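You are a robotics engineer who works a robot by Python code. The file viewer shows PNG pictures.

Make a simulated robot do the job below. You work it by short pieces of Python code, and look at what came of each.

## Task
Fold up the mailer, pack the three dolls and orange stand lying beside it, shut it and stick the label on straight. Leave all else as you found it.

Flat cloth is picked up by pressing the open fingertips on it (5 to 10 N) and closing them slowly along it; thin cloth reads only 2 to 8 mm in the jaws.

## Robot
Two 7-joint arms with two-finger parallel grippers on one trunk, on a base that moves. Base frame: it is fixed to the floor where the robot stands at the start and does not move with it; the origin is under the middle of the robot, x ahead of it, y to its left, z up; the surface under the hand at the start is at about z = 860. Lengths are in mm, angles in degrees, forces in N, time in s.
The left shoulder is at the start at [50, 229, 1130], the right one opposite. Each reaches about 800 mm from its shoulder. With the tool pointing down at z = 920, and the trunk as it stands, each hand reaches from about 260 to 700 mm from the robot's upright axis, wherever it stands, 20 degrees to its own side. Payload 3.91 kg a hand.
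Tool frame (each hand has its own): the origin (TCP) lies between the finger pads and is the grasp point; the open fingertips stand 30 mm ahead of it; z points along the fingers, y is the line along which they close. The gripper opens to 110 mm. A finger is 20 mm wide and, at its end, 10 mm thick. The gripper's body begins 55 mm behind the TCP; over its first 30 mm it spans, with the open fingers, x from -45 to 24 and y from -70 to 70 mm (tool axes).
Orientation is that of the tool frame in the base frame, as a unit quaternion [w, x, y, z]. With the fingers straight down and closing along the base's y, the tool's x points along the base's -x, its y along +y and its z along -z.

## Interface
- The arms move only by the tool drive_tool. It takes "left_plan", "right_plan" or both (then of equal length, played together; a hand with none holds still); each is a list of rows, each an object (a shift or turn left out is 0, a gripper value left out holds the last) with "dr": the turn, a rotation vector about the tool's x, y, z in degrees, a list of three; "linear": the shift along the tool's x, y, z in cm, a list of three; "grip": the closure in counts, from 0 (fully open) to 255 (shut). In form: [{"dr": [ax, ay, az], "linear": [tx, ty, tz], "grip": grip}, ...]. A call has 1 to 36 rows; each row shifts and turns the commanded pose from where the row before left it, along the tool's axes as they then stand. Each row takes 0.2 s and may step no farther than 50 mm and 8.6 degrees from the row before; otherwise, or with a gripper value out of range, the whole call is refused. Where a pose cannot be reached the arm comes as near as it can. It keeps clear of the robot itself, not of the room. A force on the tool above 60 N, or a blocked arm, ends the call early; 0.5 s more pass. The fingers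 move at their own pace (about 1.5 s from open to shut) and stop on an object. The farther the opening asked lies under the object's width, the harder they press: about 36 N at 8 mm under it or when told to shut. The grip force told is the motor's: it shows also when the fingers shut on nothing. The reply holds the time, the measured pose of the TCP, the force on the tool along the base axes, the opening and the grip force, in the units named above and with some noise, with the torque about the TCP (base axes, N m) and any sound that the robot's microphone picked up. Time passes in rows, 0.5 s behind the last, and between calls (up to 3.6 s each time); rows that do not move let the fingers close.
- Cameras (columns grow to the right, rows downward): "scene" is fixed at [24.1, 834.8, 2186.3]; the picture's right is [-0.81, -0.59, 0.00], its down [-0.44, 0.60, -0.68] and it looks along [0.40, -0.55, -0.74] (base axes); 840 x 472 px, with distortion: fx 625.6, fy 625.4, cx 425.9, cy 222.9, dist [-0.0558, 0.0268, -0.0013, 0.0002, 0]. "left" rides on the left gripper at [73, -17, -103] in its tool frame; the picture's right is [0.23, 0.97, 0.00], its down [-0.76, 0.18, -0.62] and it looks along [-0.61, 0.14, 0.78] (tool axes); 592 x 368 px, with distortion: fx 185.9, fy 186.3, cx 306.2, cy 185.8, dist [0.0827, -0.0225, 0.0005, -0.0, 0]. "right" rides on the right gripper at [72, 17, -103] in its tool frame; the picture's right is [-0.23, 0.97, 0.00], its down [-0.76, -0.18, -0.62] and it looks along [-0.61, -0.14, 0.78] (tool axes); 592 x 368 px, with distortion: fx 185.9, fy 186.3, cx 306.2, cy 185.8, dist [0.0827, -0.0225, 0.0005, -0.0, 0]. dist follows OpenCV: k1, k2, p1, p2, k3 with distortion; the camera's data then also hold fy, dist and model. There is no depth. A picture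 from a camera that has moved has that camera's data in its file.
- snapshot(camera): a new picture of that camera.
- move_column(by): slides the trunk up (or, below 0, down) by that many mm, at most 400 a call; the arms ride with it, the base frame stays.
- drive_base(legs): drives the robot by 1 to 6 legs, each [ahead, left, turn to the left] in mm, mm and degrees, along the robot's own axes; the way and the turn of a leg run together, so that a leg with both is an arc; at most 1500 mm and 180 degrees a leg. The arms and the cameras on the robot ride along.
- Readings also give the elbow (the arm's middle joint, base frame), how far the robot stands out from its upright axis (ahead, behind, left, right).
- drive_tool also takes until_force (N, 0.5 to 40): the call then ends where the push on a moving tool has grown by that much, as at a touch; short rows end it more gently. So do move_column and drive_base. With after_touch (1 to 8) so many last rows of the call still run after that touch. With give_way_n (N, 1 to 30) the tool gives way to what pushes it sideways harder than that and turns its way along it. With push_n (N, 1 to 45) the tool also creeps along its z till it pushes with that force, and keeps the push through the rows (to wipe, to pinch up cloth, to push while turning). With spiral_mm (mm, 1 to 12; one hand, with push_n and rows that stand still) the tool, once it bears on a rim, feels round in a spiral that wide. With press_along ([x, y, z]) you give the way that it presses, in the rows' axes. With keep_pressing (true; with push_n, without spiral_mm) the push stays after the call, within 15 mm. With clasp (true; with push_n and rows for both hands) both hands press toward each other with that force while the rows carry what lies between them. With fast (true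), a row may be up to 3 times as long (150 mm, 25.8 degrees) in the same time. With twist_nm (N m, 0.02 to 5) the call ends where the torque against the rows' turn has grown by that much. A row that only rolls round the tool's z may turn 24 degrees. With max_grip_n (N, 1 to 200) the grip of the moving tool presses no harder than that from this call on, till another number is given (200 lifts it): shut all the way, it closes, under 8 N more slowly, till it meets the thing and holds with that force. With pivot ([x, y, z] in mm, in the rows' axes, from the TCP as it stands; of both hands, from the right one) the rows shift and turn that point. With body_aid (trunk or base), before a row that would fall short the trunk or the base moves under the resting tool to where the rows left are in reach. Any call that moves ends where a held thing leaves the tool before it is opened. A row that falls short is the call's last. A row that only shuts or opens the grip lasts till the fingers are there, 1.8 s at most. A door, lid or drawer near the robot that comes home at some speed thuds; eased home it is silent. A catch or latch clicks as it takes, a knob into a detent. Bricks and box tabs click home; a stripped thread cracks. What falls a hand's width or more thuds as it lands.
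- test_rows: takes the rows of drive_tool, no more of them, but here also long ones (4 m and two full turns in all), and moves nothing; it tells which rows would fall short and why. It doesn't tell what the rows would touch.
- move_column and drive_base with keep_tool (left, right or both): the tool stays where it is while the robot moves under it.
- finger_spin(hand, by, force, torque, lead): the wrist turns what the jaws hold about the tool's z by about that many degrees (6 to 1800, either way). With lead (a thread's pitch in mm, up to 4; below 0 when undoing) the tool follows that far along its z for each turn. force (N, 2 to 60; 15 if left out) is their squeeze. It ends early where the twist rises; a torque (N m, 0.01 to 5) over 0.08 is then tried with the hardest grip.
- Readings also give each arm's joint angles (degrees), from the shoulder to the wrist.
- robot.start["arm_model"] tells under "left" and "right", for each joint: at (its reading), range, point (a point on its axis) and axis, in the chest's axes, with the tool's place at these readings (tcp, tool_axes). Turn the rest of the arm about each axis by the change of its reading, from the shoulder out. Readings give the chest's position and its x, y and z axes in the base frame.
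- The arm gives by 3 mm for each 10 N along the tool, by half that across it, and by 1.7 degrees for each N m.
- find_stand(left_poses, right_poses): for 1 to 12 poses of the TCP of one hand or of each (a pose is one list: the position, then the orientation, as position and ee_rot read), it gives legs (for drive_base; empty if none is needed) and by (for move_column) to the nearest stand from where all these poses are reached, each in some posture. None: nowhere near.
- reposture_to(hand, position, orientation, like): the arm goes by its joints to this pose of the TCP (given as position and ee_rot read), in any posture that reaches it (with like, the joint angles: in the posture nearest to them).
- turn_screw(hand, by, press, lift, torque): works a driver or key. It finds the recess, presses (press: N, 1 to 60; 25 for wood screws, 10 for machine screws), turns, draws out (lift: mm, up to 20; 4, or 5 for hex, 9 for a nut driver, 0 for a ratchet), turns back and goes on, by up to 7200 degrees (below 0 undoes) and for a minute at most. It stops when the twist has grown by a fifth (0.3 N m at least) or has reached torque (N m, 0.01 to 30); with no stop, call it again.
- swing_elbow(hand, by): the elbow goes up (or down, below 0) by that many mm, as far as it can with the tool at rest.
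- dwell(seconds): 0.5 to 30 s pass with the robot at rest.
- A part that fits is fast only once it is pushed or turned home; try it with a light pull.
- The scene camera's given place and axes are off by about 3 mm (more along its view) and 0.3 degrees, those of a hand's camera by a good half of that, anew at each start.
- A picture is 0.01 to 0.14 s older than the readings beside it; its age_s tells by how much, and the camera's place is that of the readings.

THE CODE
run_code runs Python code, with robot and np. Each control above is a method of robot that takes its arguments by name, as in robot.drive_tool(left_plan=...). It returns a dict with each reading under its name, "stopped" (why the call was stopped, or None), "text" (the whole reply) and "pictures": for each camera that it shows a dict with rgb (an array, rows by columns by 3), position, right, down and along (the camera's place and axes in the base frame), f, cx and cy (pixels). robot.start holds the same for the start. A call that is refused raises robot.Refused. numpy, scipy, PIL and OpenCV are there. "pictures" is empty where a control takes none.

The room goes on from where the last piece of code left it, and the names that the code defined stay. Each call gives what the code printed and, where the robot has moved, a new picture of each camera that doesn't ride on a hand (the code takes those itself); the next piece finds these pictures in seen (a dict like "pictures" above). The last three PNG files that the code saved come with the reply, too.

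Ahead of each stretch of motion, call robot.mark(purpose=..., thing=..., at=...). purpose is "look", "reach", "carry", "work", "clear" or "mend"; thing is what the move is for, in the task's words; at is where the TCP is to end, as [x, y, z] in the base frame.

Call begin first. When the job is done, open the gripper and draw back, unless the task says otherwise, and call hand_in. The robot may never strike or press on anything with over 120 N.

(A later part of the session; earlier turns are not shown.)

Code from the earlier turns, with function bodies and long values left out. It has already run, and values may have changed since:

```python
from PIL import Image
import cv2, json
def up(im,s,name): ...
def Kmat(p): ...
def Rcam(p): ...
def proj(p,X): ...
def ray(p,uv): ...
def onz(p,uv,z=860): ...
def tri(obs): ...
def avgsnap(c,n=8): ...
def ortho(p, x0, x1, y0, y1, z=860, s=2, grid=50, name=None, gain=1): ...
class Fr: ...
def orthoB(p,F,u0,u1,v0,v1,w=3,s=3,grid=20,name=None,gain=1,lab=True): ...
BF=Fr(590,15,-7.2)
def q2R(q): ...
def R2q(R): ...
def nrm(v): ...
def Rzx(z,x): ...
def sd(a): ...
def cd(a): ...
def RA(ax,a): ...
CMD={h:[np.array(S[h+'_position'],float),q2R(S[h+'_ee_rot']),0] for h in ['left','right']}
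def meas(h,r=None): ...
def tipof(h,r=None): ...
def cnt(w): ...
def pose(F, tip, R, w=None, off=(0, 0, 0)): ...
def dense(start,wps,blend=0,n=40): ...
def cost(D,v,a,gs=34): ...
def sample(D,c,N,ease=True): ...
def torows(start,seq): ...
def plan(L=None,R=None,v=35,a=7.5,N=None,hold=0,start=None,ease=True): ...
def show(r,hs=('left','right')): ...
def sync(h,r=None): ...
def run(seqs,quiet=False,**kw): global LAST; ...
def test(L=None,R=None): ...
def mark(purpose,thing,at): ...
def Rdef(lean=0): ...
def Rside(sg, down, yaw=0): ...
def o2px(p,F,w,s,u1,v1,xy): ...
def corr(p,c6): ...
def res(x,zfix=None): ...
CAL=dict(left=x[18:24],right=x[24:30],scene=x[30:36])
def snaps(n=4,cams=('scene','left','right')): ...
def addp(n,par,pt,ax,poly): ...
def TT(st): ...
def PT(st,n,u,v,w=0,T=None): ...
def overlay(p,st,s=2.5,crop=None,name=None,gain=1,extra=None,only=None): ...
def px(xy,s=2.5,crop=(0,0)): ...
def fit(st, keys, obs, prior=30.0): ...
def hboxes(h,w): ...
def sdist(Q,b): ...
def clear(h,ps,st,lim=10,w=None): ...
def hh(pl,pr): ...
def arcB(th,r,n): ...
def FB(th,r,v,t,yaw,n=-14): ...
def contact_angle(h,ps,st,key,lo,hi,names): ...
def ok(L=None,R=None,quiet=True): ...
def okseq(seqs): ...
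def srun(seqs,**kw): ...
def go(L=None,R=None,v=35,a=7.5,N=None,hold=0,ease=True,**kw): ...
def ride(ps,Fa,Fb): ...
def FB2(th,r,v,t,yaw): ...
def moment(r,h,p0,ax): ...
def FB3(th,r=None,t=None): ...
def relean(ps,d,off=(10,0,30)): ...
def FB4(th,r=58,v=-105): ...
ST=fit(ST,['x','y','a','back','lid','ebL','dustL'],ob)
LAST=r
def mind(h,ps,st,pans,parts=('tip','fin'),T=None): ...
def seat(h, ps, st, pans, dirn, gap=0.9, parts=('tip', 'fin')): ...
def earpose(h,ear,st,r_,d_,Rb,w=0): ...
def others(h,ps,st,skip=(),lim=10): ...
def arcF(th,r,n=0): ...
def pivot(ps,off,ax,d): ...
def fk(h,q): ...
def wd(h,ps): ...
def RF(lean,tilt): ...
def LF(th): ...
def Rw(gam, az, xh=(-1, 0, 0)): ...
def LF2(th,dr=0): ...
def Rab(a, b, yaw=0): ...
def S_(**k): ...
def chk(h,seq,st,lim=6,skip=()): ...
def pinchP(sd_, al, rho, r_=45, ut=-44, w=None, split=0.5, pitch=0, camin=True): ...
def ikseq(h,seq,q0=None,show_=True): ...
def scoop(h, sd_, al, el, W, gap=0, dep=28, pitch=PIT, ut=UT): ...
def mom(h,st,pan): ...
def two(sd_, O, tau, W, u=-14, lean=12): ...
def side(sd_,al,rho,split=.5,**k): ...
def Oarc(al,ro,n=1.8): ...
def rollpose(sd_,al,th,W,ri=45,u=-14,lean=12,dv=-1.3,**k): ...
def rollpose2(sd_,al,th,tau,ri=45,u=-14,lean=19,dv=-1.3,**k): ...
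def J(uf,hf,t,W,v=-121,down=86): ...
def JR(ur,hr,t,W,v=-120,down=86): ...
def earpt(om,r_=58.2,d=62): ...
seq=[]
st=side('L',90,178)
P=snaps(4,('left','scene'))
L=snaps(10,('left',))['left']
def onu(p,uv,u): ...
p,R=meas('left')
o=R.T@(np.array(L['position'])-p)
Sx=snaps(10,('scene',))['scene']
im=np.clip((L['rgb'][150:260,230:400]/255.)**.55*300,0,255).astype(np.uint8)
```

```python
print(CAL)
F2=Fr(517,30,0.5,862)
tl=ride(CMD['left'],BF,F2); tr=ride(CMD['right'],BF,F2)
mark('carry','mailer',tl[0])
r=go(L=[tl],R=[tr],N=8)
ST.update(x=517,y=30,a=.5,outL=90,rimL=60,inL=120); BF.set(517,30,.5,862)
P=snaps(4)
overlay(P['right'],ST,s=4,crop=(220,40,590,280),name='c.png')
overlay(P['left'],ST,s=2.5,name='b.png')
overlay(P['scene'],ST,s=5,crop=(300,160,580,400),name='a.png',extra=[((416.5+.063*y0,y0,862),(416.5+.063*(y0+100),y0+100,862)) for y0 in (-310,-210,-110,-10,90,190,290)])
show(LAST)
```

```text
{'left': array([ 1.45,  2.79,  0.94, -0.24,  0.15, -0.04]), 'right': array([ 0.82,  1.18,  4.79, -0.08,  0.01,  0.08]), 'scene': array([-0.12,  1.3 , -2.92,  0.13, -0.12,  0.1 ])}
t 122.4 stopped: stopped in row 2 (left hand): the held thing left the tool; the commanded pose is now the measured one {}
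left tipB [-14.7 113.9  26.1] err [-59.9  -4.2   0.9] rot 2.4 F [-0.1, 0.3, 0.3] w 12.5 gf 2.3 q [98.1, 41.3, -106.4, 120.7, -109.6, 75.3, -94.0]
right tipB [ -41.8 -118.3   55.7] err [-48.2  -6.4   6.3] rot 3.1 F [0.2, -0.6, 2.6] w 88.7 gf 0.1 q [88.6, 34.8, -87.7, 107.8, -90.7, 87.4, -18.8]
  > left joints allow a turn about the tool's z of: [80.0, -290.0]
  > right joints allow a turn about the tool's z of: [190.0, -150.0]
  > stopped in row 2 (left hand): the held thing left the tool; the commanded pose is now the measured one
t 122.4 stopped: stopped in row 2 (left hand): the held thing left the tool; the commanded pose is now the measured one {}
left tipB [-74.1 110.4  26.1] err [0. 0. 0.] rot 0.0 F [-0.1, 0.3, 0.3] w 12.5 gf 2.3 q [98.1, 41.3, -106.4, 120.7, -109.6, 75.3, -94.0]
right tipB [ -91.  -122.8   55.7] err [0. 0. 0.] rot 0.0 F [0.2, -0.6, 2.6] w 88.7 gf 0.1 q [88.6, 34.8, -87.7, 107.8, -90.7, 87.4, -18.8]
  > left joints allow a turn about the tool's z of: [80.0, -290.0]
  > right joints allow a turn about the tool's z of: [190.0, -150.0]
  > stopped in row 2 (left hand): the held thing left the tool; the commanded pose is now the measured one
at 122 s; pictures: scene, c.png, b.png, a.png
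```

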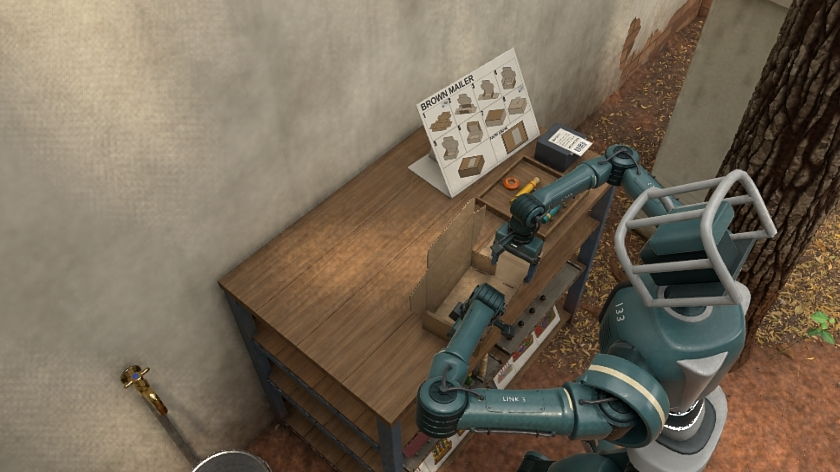

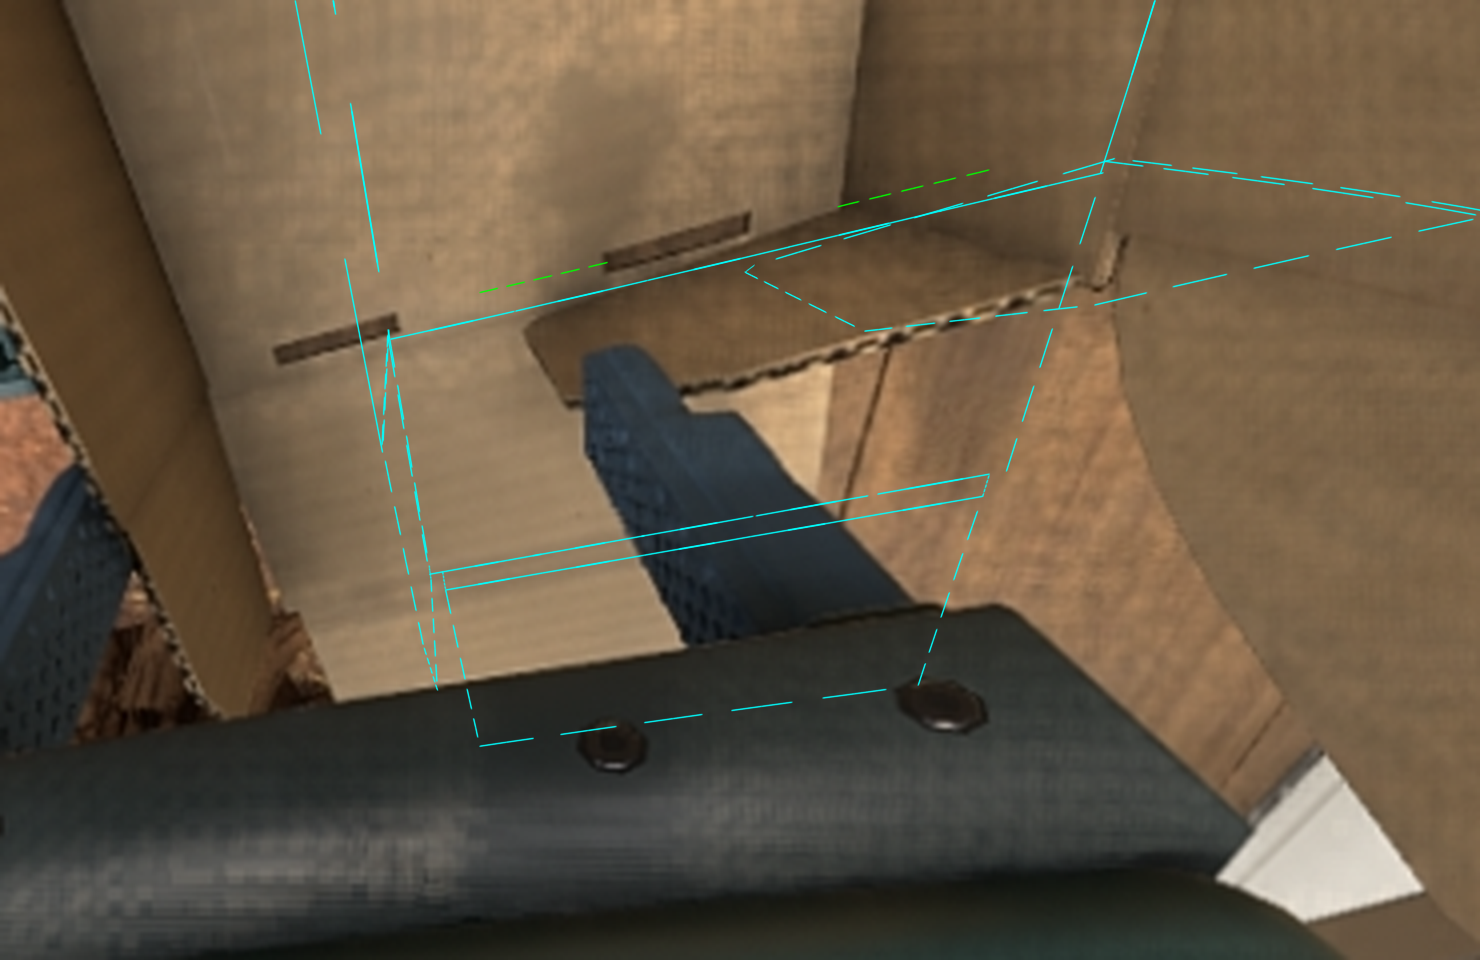

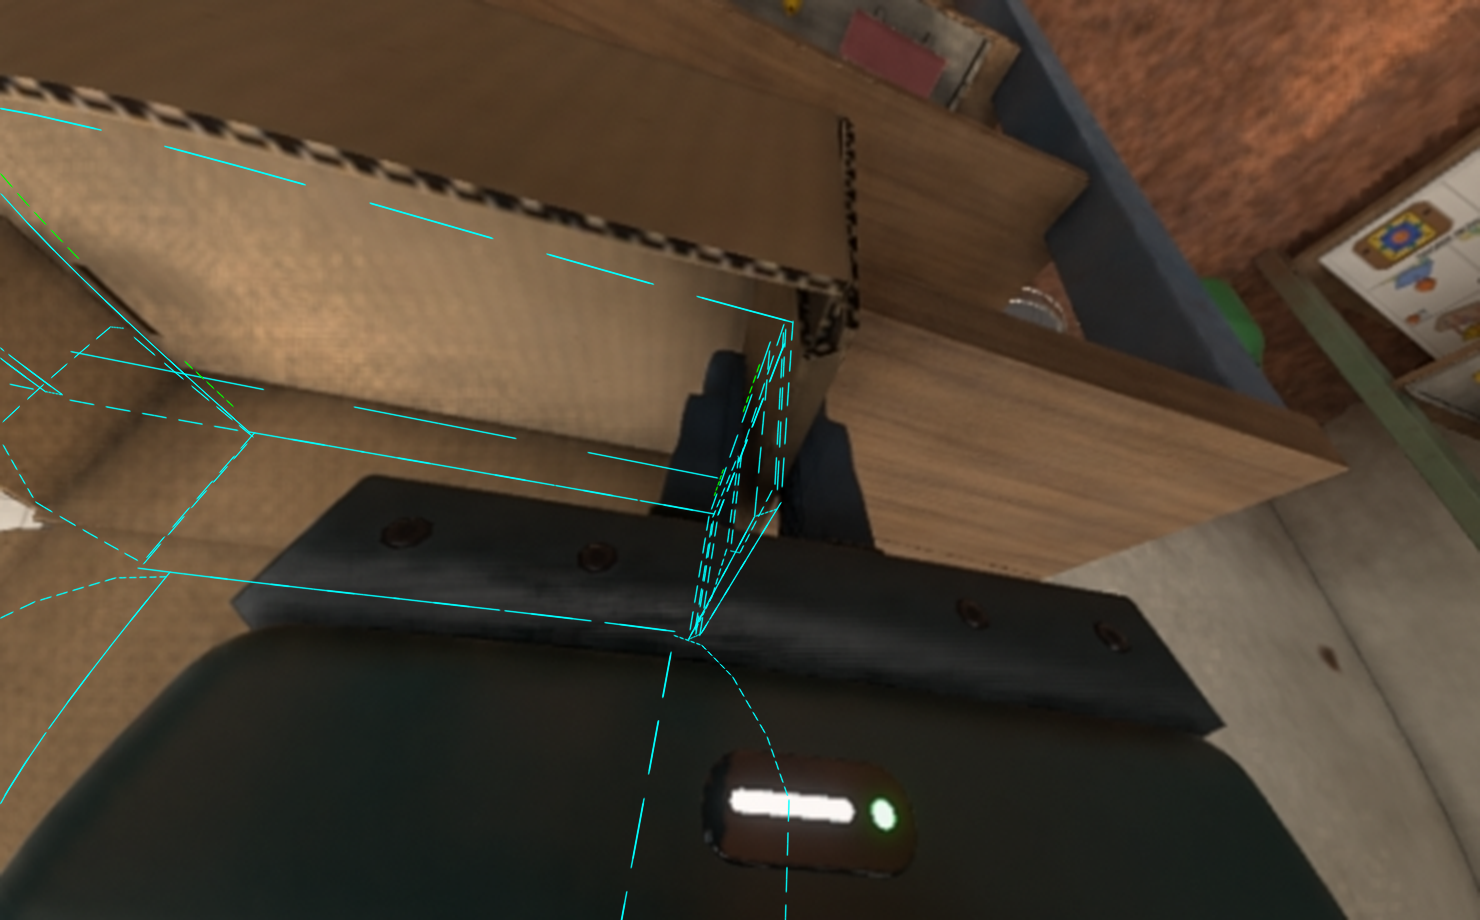

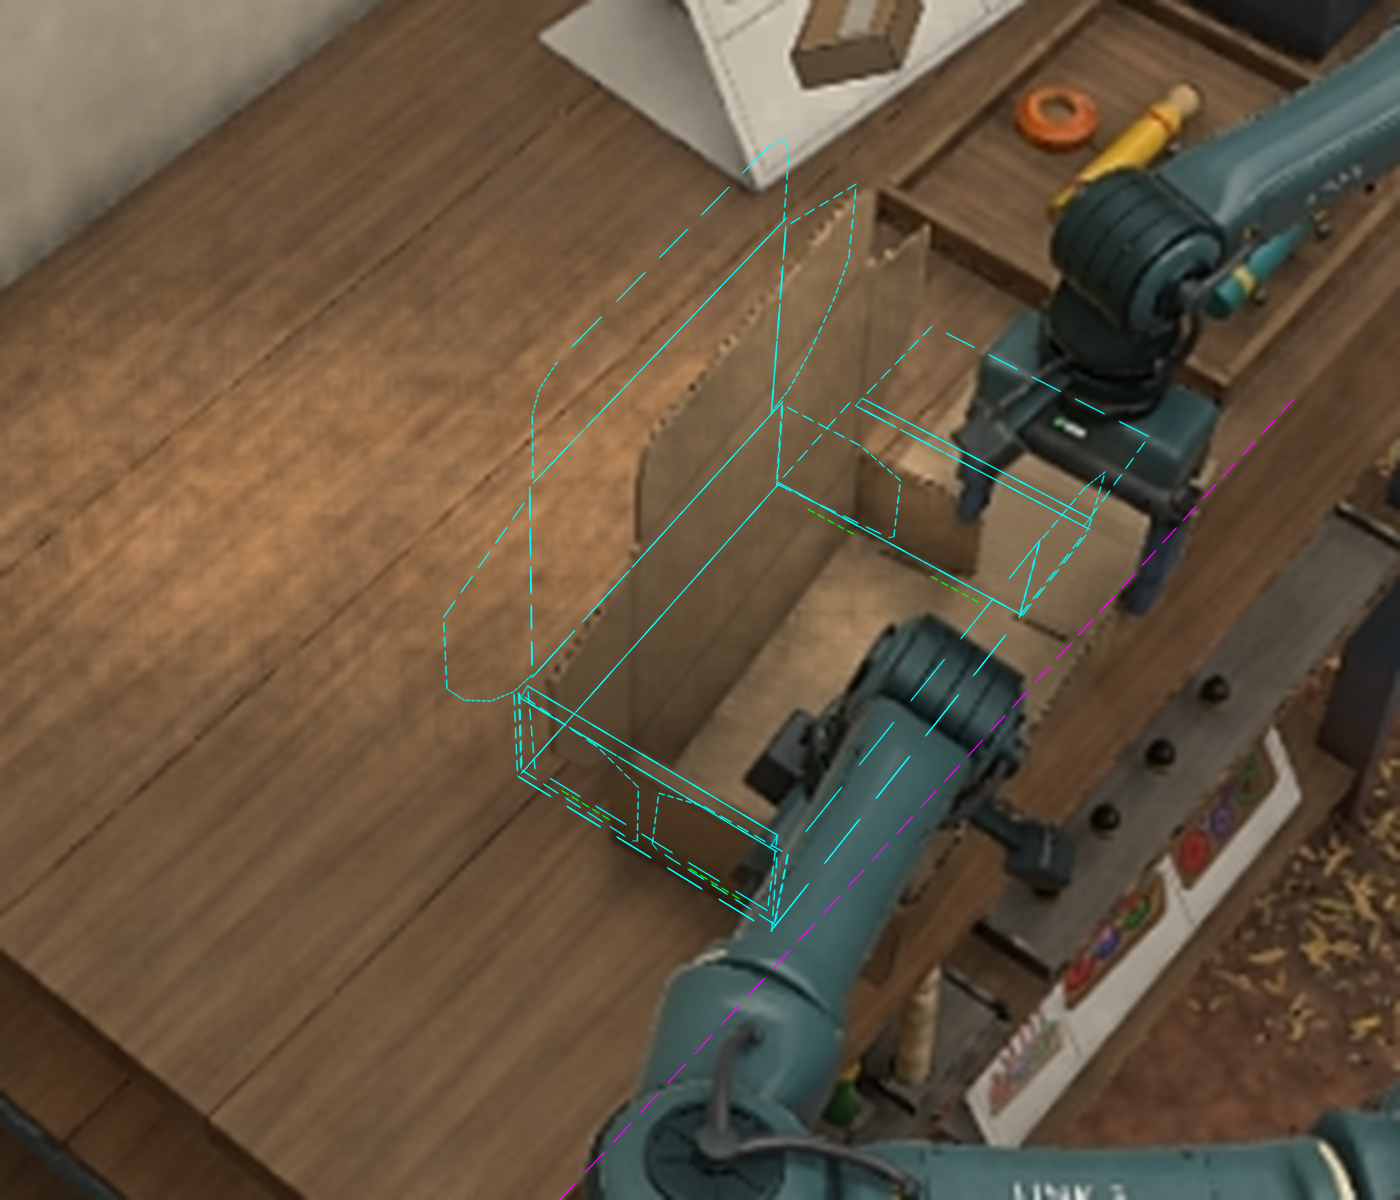

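```python
ST.update(x=462.6,y=26.8,a=3.0); BF.set(462.6,26.8,3.0,862)
CMD['left'][2]=228; CMD['right'][2]=cnt(89.5)
l1=[CMD['left'][0].copy(),CMD['left'][1],255]; r1=[CMD['right'][0]-[0,0,3],CMD['right'][1],CMD['right'][2]]
mark('carry','mailer',ride(l1,BF,F2)[0])
r=srun({'left':[l1,l1],'right':[r1,r1]})
if not r['stopped']:
    tl=ride(CMD['left'],BF,F2); tr=ride(CMD['right'],BF,F2)
    r=go(L=[tl],R=[tr],N=8)
    if not r['stopped']:
        ST.update(x=517,y=30,a=.5); BF.set(517,30,.5,862)
EDG=[((416.5+.063*y0,y0,862),(416.5+.063*(y0+100),y0+100,862)) for y0 in (-310,-210,-110,-10,90,190,290)]
P=snaps(4)
overlay(P['right'],ST,s=4,crop=(220,40,590,280),name='c.png')
overlay(P['left'],ST,s=2.5,name='b.png')
overlay(P['scene'],ST,s=5,crop=(300,160,580,400),name='a.png',extra=EDG)
```

```text
t 123.2 stopped: None {}
left tipB [-14.8 114.6  26.1] err [-0.1  0.5  0. ] rot 0.4 F [-0.2, 1.4, -0.2] w 8.5 gf 29.9 q [98.2, 41.1, -106.5, 120.6, -109.6, 75.6, -93.8]
right tipB [ -39.6 -117.9   55.4] err [2.  0.6 2.7] rot 0.4 F [-1.8, -0.4, 5.8] w 88.7 gf 0.1 q [88.5, 34.8, -87.7, 107.8, -91.1, 87.2, -18.7]
  > left joints allow a turn about the tool's z of: [80.0, -290.0]
  > right joints allow a turn about the tool's z of: [190.0, -150.0]
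t 125.8 stopped: None {}
left tipB [ 44.4 115.2  26.8] err [-0.5  0.2  0.7] rot 0.5 F [0.4, -0.4, -0.4] w 8.5 gf 29.6 q [97.0, 38.6, -105.4, 107.6, -106.6, 72.0, -106.6]
right tipB [   8.8 -114.7   54.2] err [0.9 1.3 1.5] rot 0.5 F [-2.9, 0.4, 7.5] w 88.9 gf 0.0 q [88.3, 30.4, -87.4, 95.9, -91.2, 87.2, -24.0]
  > left joints allow a turn about the tool's z of: [60.0, -310.0]
  > right joints allow a turn about the tool's z of: [190.0, -140.0]
at 126 s; pictures: scene, c.png, b.png, a.png
```

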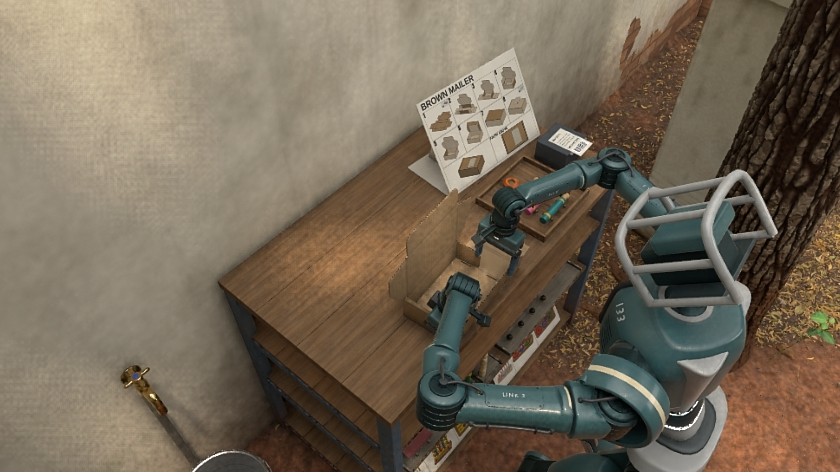

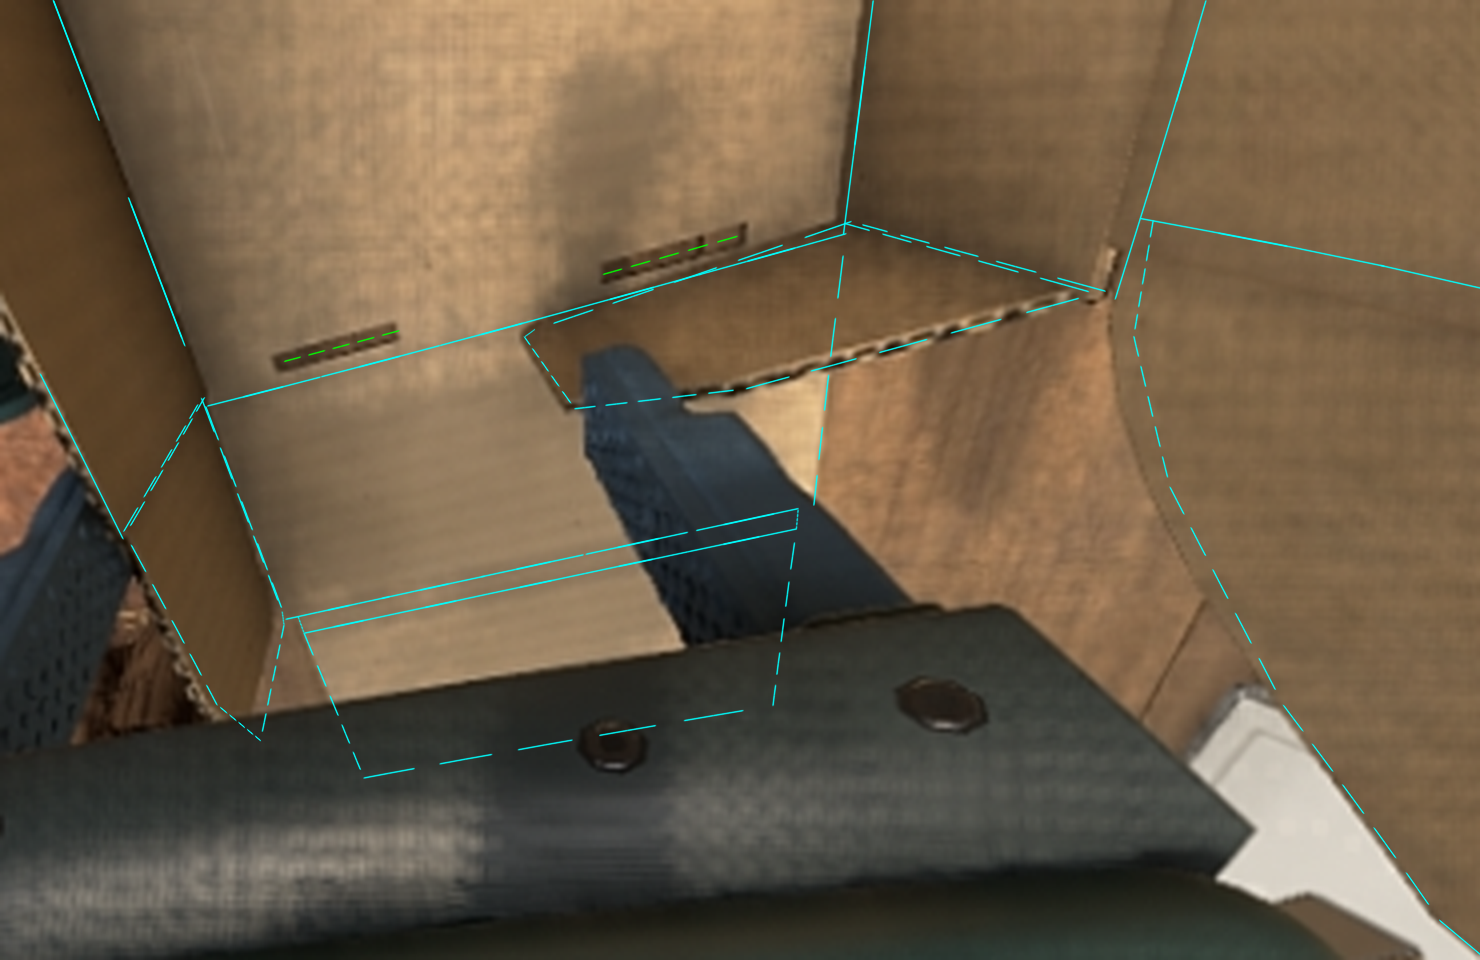

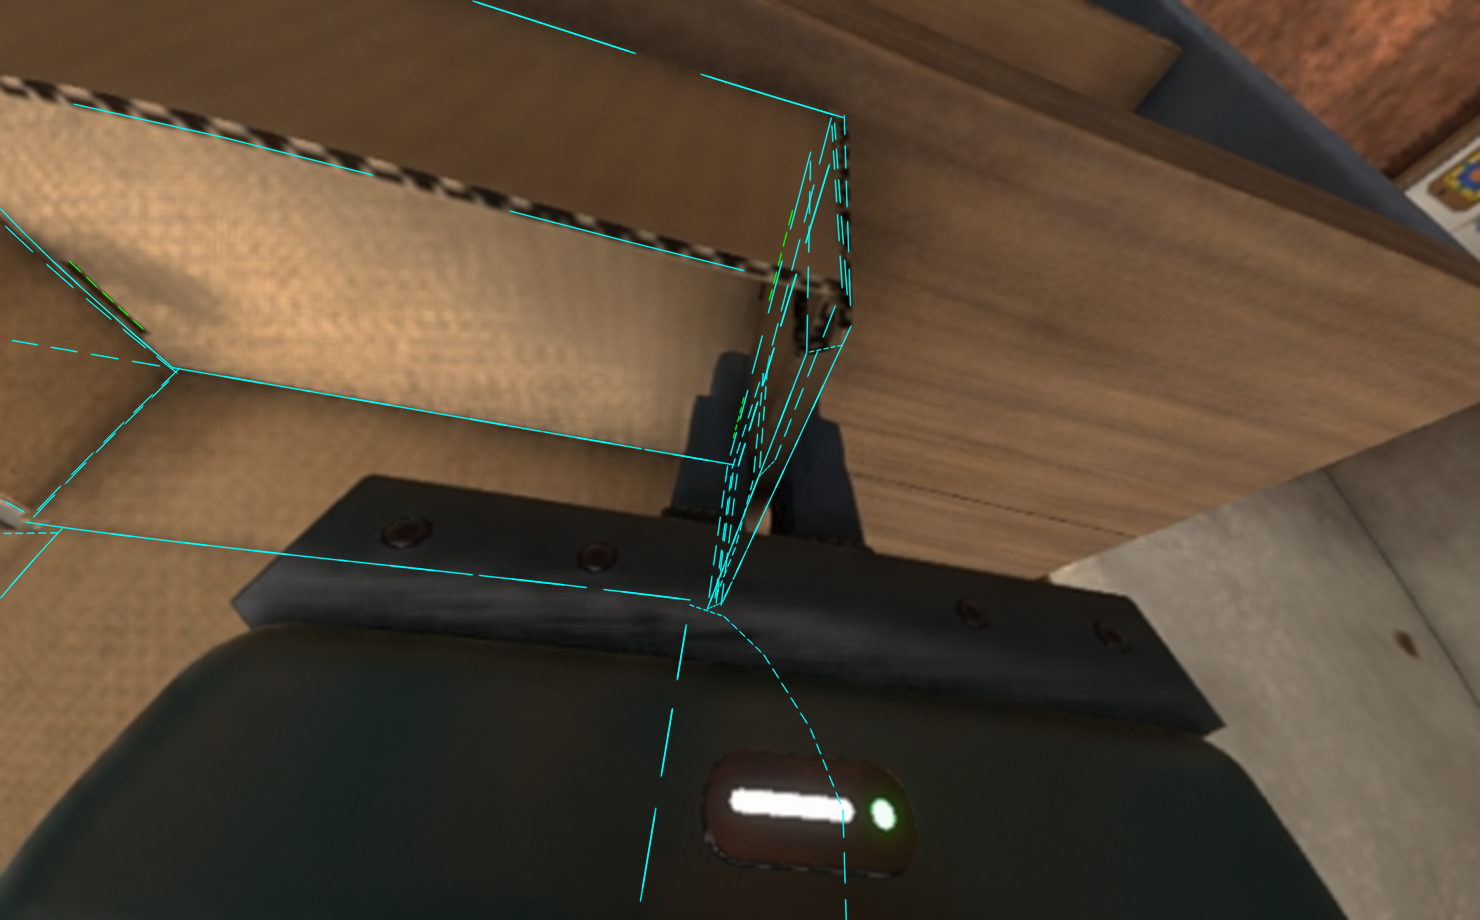

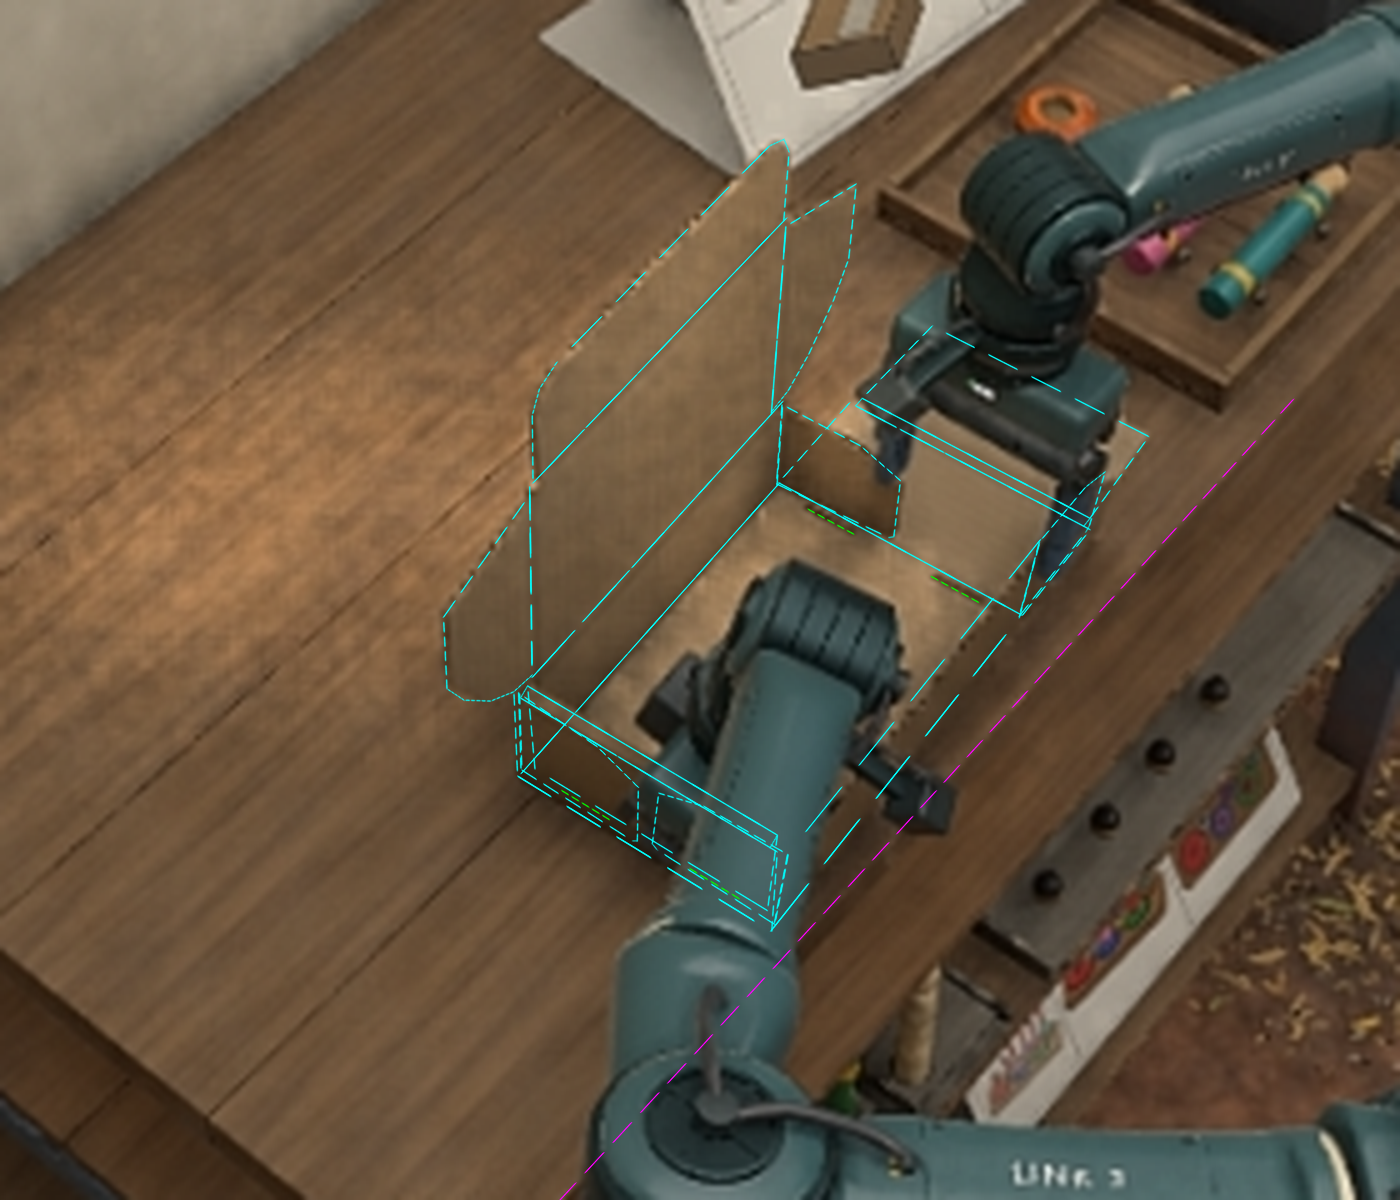

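```python
vl=BF.B(CMD['left'][0])[1]
pa=pose(BF,(-3,vl,18.5),Rdef(30),12.5)
print(others('left',pa,ST,('inL','outL','efL','ebL','rimL'),12),hh(pa,[*meas('right'),CMD['right'][2]]))
mark('work','left side wall of the mailer',pa[0]-[0,0,6])
c0=[CMD['left'][0],CMD['left'][1],cnt(12.5)]
r=srun({'left':[c0]+plan(L=[pa],N=4,start={'left':c0},ease=False)['left']})
if not r['stopped']:
    dn=[[pa[0]-[0,0,z],pa[1],255] for z in (0,3,6,9,12,15,18)]
    r=srun({'left':dn},until_force=30,max_grip_n=6)
P=snaps(6,('left','scene'))
overlay(P['left'],ST,s=2.5,name='b.png')
up(np.clip((P['left']['rgb'][80:240,230:410]/255.)**.7*300,0,255).astype(np.uint8),7,'c.png')
```

```text
[(3.0, 'body', 'rimL', (-65, 196)), (3.8, 'body', 'inL', (-65, 196)), (7.1, 'body', 'outL', (-65, 189))] [(83.2, 'body', 'cam'), (103.7, 'wrist', 'cam')]
t 127.5 stopped: None {}
left tipB [ -3.6 112.9  21.4] err [-0.6 -1.   2.8] rot 0.3 F [-1.7, 1.7, 3.5] w 13.0 gf 2.5 q [95.1, 40.3, -107.6, 113.4, -123.1, 68.7, -96.9]
right tipB [ -40.6 -117.7   55.2] err [0.8 0.6 2.5] rot 0.6 F [-0.7, -0.8, 7.3] w 89.1 gf 0.4 q [88.3, 30.4, -87.4, 95.8, -91.3, 87.0, -24.0]
  > left joints allow a turn about the tool's z of: [90.0, -310.0]
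t 129.4 stopped: None {}
left tipB [ -2.2 116.   12.5] err [ 0.6  2.1 11.9] rot 0.4 F [-1.5, 5.2, 18.8] w 10.1 gf 6.7 q [93.9, 40.1, -108.1, 112.8, -124.6, 68.1, -96.6]
right tipB [ -40.7 -117.7   55.1] err [0.7 0.6 2.4] rot 0.7 F [1.0, -0.1, 6.9] w 89.1 gf 0.5 q [88.2, 30.4, -87.5, 95.7, -91.4, 87.0, -24.1]
  > left joints allow a turn about the tool's z of: [90.0, -310.0]
at 129 s; pictures: scene, b.png, c.png
```

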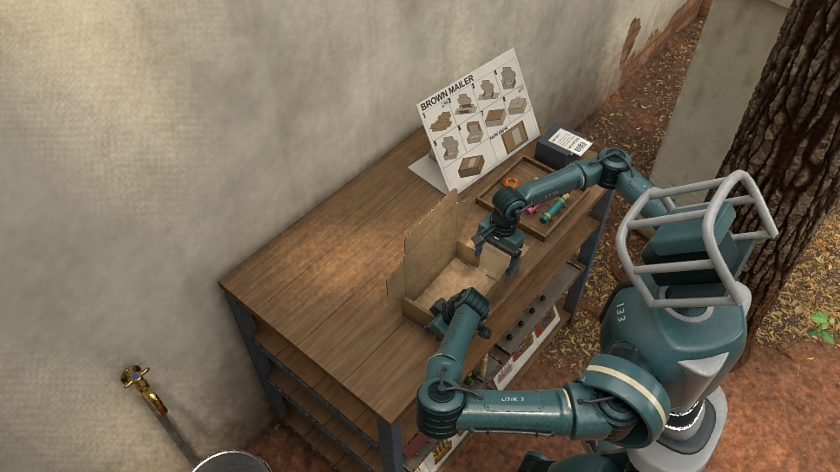

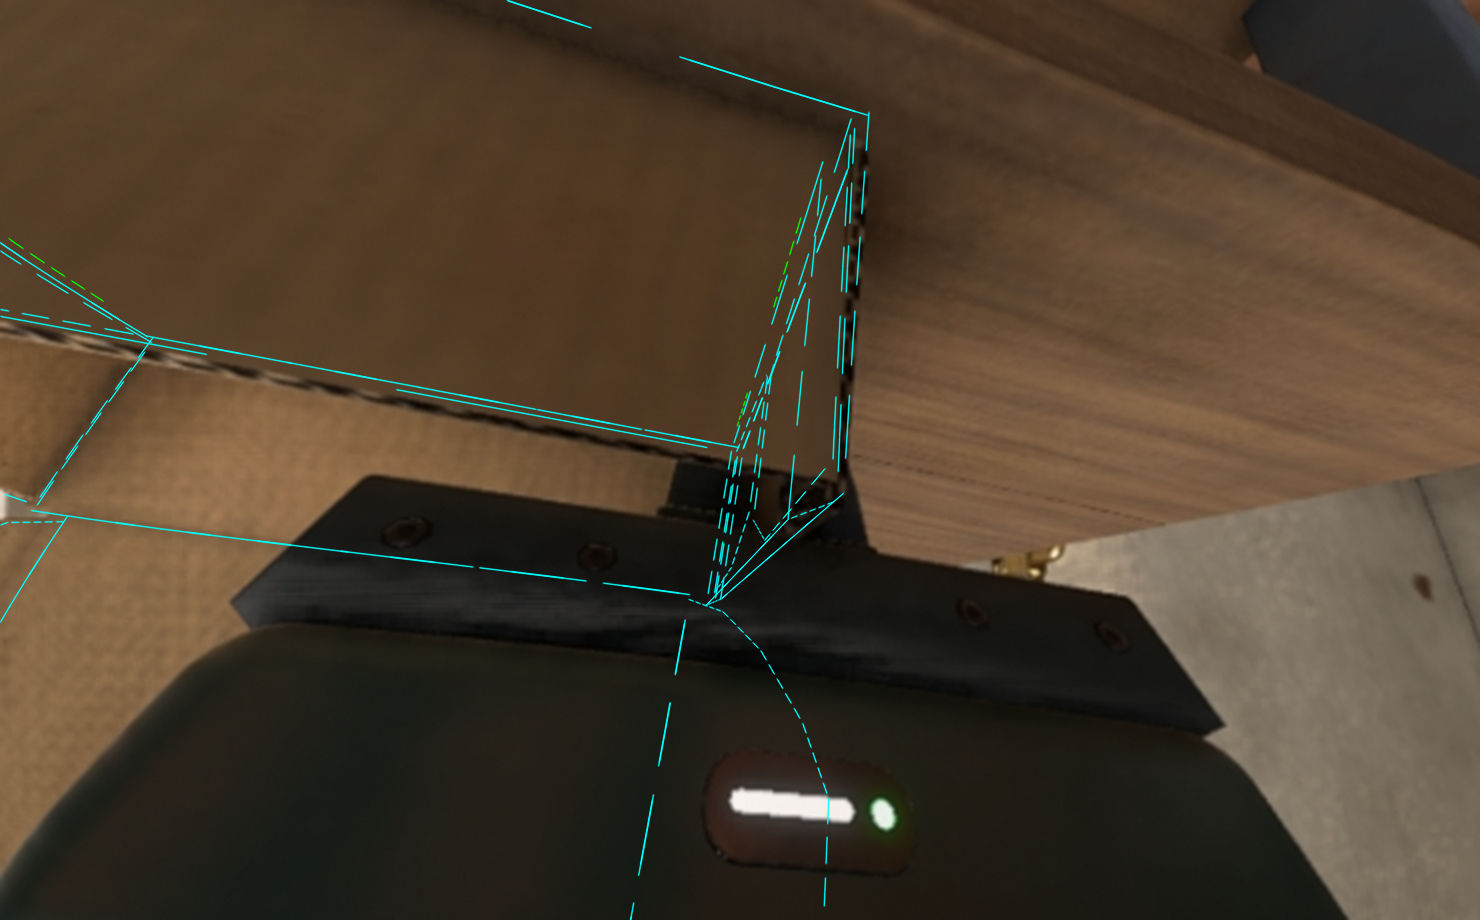

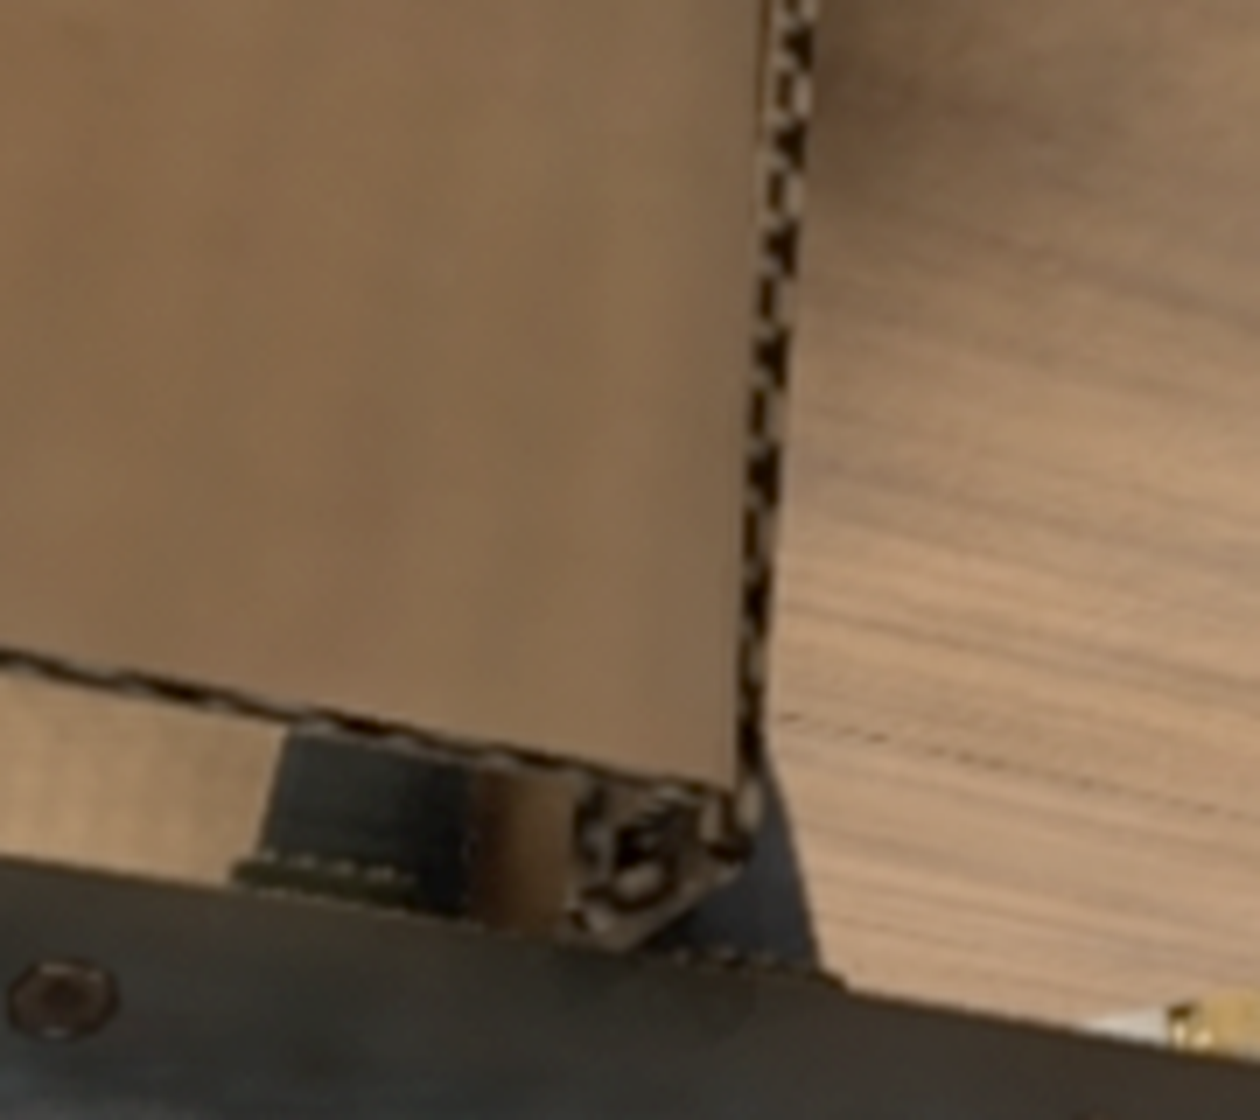

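```python
def loa(h,w=None):
    p,R=meas(h); F=np.array(LAST[h+'_force']); M=np.array(LAST[h+'_ft_torque'])
    r0=np.cross(F,M)/(F@F)*1000; a=BF.B(p+r0); d=BF.R.T@F/np.linalg.norm(F)
    print(h,'F',(BF.R.T@F).round(1),'M',(BF.R.T@M).round(2),'through',(a if w is None else a+d*(w-a[2])/d[2]).round(1))
loa('left',75)
c=CMD['left']
r=srun({'left':[[c[0]+BF.R@np.array([0,dv,-z]),c[1],255] for z,dv in ((3,.5),(6,1),(9,1))]},until_force=22)
loa('left',75)
P=snaps(6,('left','scene'))
up(np.clip((P['left']['rgb'][150:240,280:380]/255.)**.7*300,0,255).astype(np.uint8),12,'c.png')
```

```text
left F [-1.5  5.2 18.8] M [ 0.02  0.38 -0.15] through [-41.1 127.3  75. ]
t 130.3 stopped: None {}
left tipB [ -2.7 114.6  10. ] err [ 0.5 -0.3 18.6] rot 0.5 F [-5.1, 5.2, 32.2] w 9.9 gf 7.2 q [93.6, 39.9, -108.0, 112.1, -123.9, 67.9, -97.0]
right tipB [ -41.7 -118.8   54.6] err [-0.3 -0.5  1.9] rot 0.7 F [1.4, 0.4, 4.2] w 89.1 gf 0.6 q [88.2, 30.4, -87.5, 95.6, -91.4, 87.0, -24.1]
  > left joints allow a turn about the tool's z of: [100.0, -310.0]
left F [-5.1  5.2 32.2] M [0.15 1.02 0.08] through [-54.2 126.6  75. ]
at 130 s; pictures: scene, c.png
```

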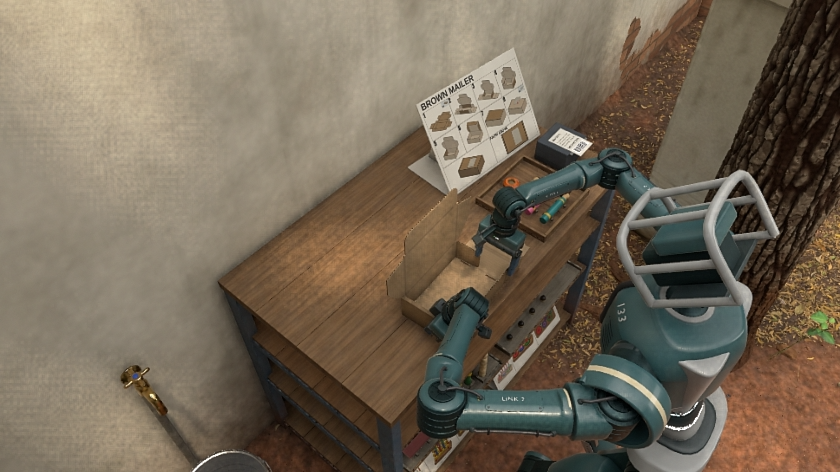

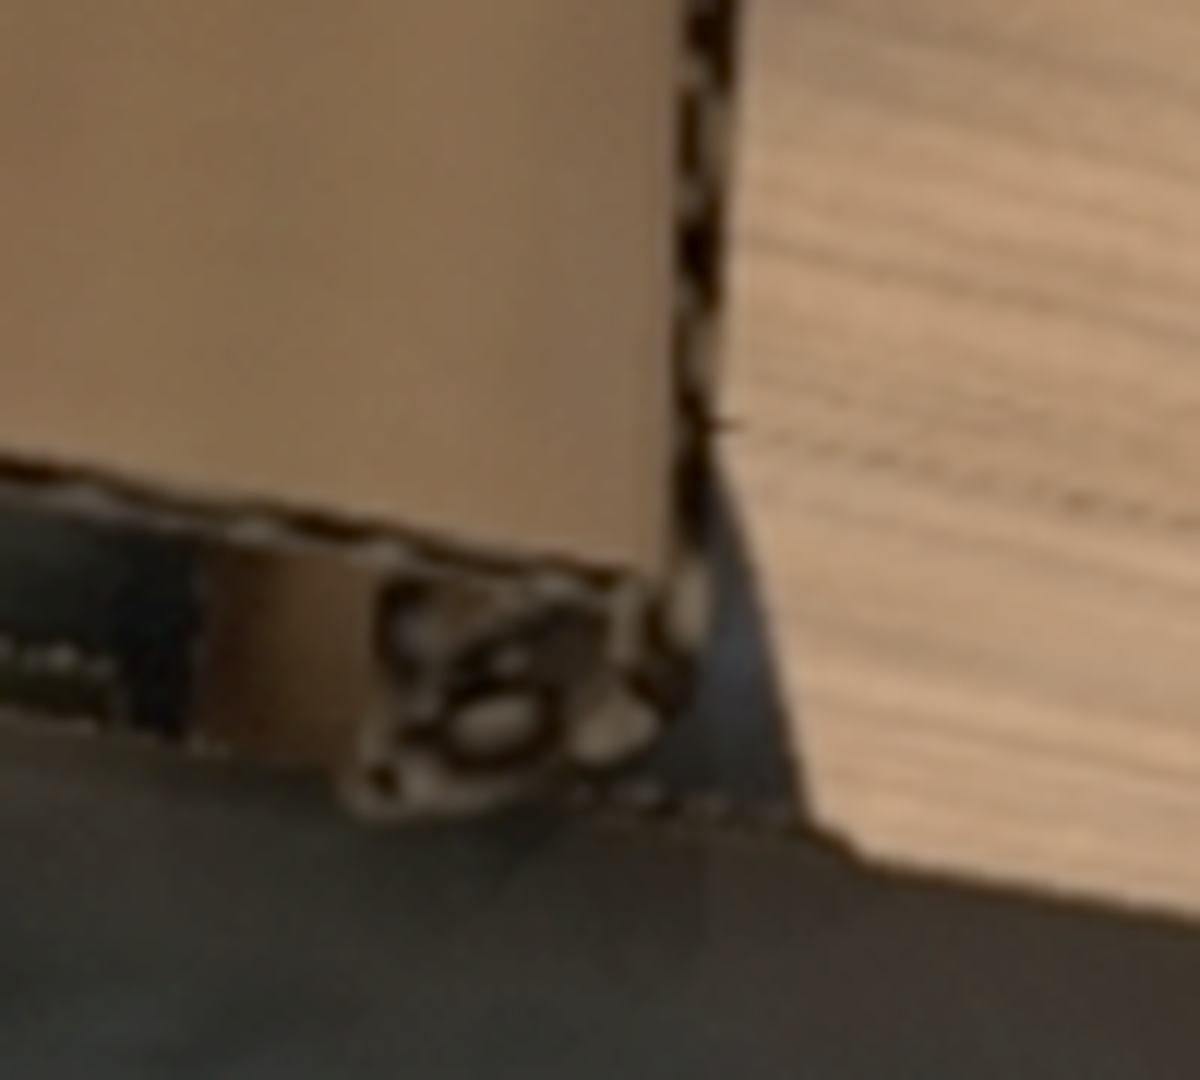

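```python
c=CMD['left']
r=srun({'left':[[c[0]+BF.R@np.array([0,dv,0]),c[1],255] for dv in (.5,1,1)]},max_grip_n=16)
print(r['text'] if 'click' in r['text'] else '')
loa('left',75)
P=snaps(6,('left','scene'))
up(np.clip((P['left']['rgb'][150:240,280:380]/255.)**.7*300,0,255).astype(np.uint8),12,'c.png')
```

```text
t 131.0 stopped: None {}
left tipB [ -2.8 114.8   9.7] err [ 0.4 -1.1 18.3] rot 0.6 F [-3.5, 2.7, 31.4] w 9.1 gf 18.0 q [93.5, 40.0, -108.0, 112.1, -123.7, 67.9, -97.0]
right tipB [ -41.8 -119.    54.6] err [-0.3 -0.7  1.9] rot 0.5 F [1.5, 0.4, 5.1] w 89.1 gf 0.6 q [88.2, 30.4, -87.5, 95.6, -91.3, 87.0, -24.1]
  > left joints allow a turn about the tool's z of: [100.0, -310.0]

left F [-3.5  2.7 31.4] M [0.17 1.09 0.06] through [-56.2 124.1  75. ]
at 131 s; pictures: scene, c.png
```

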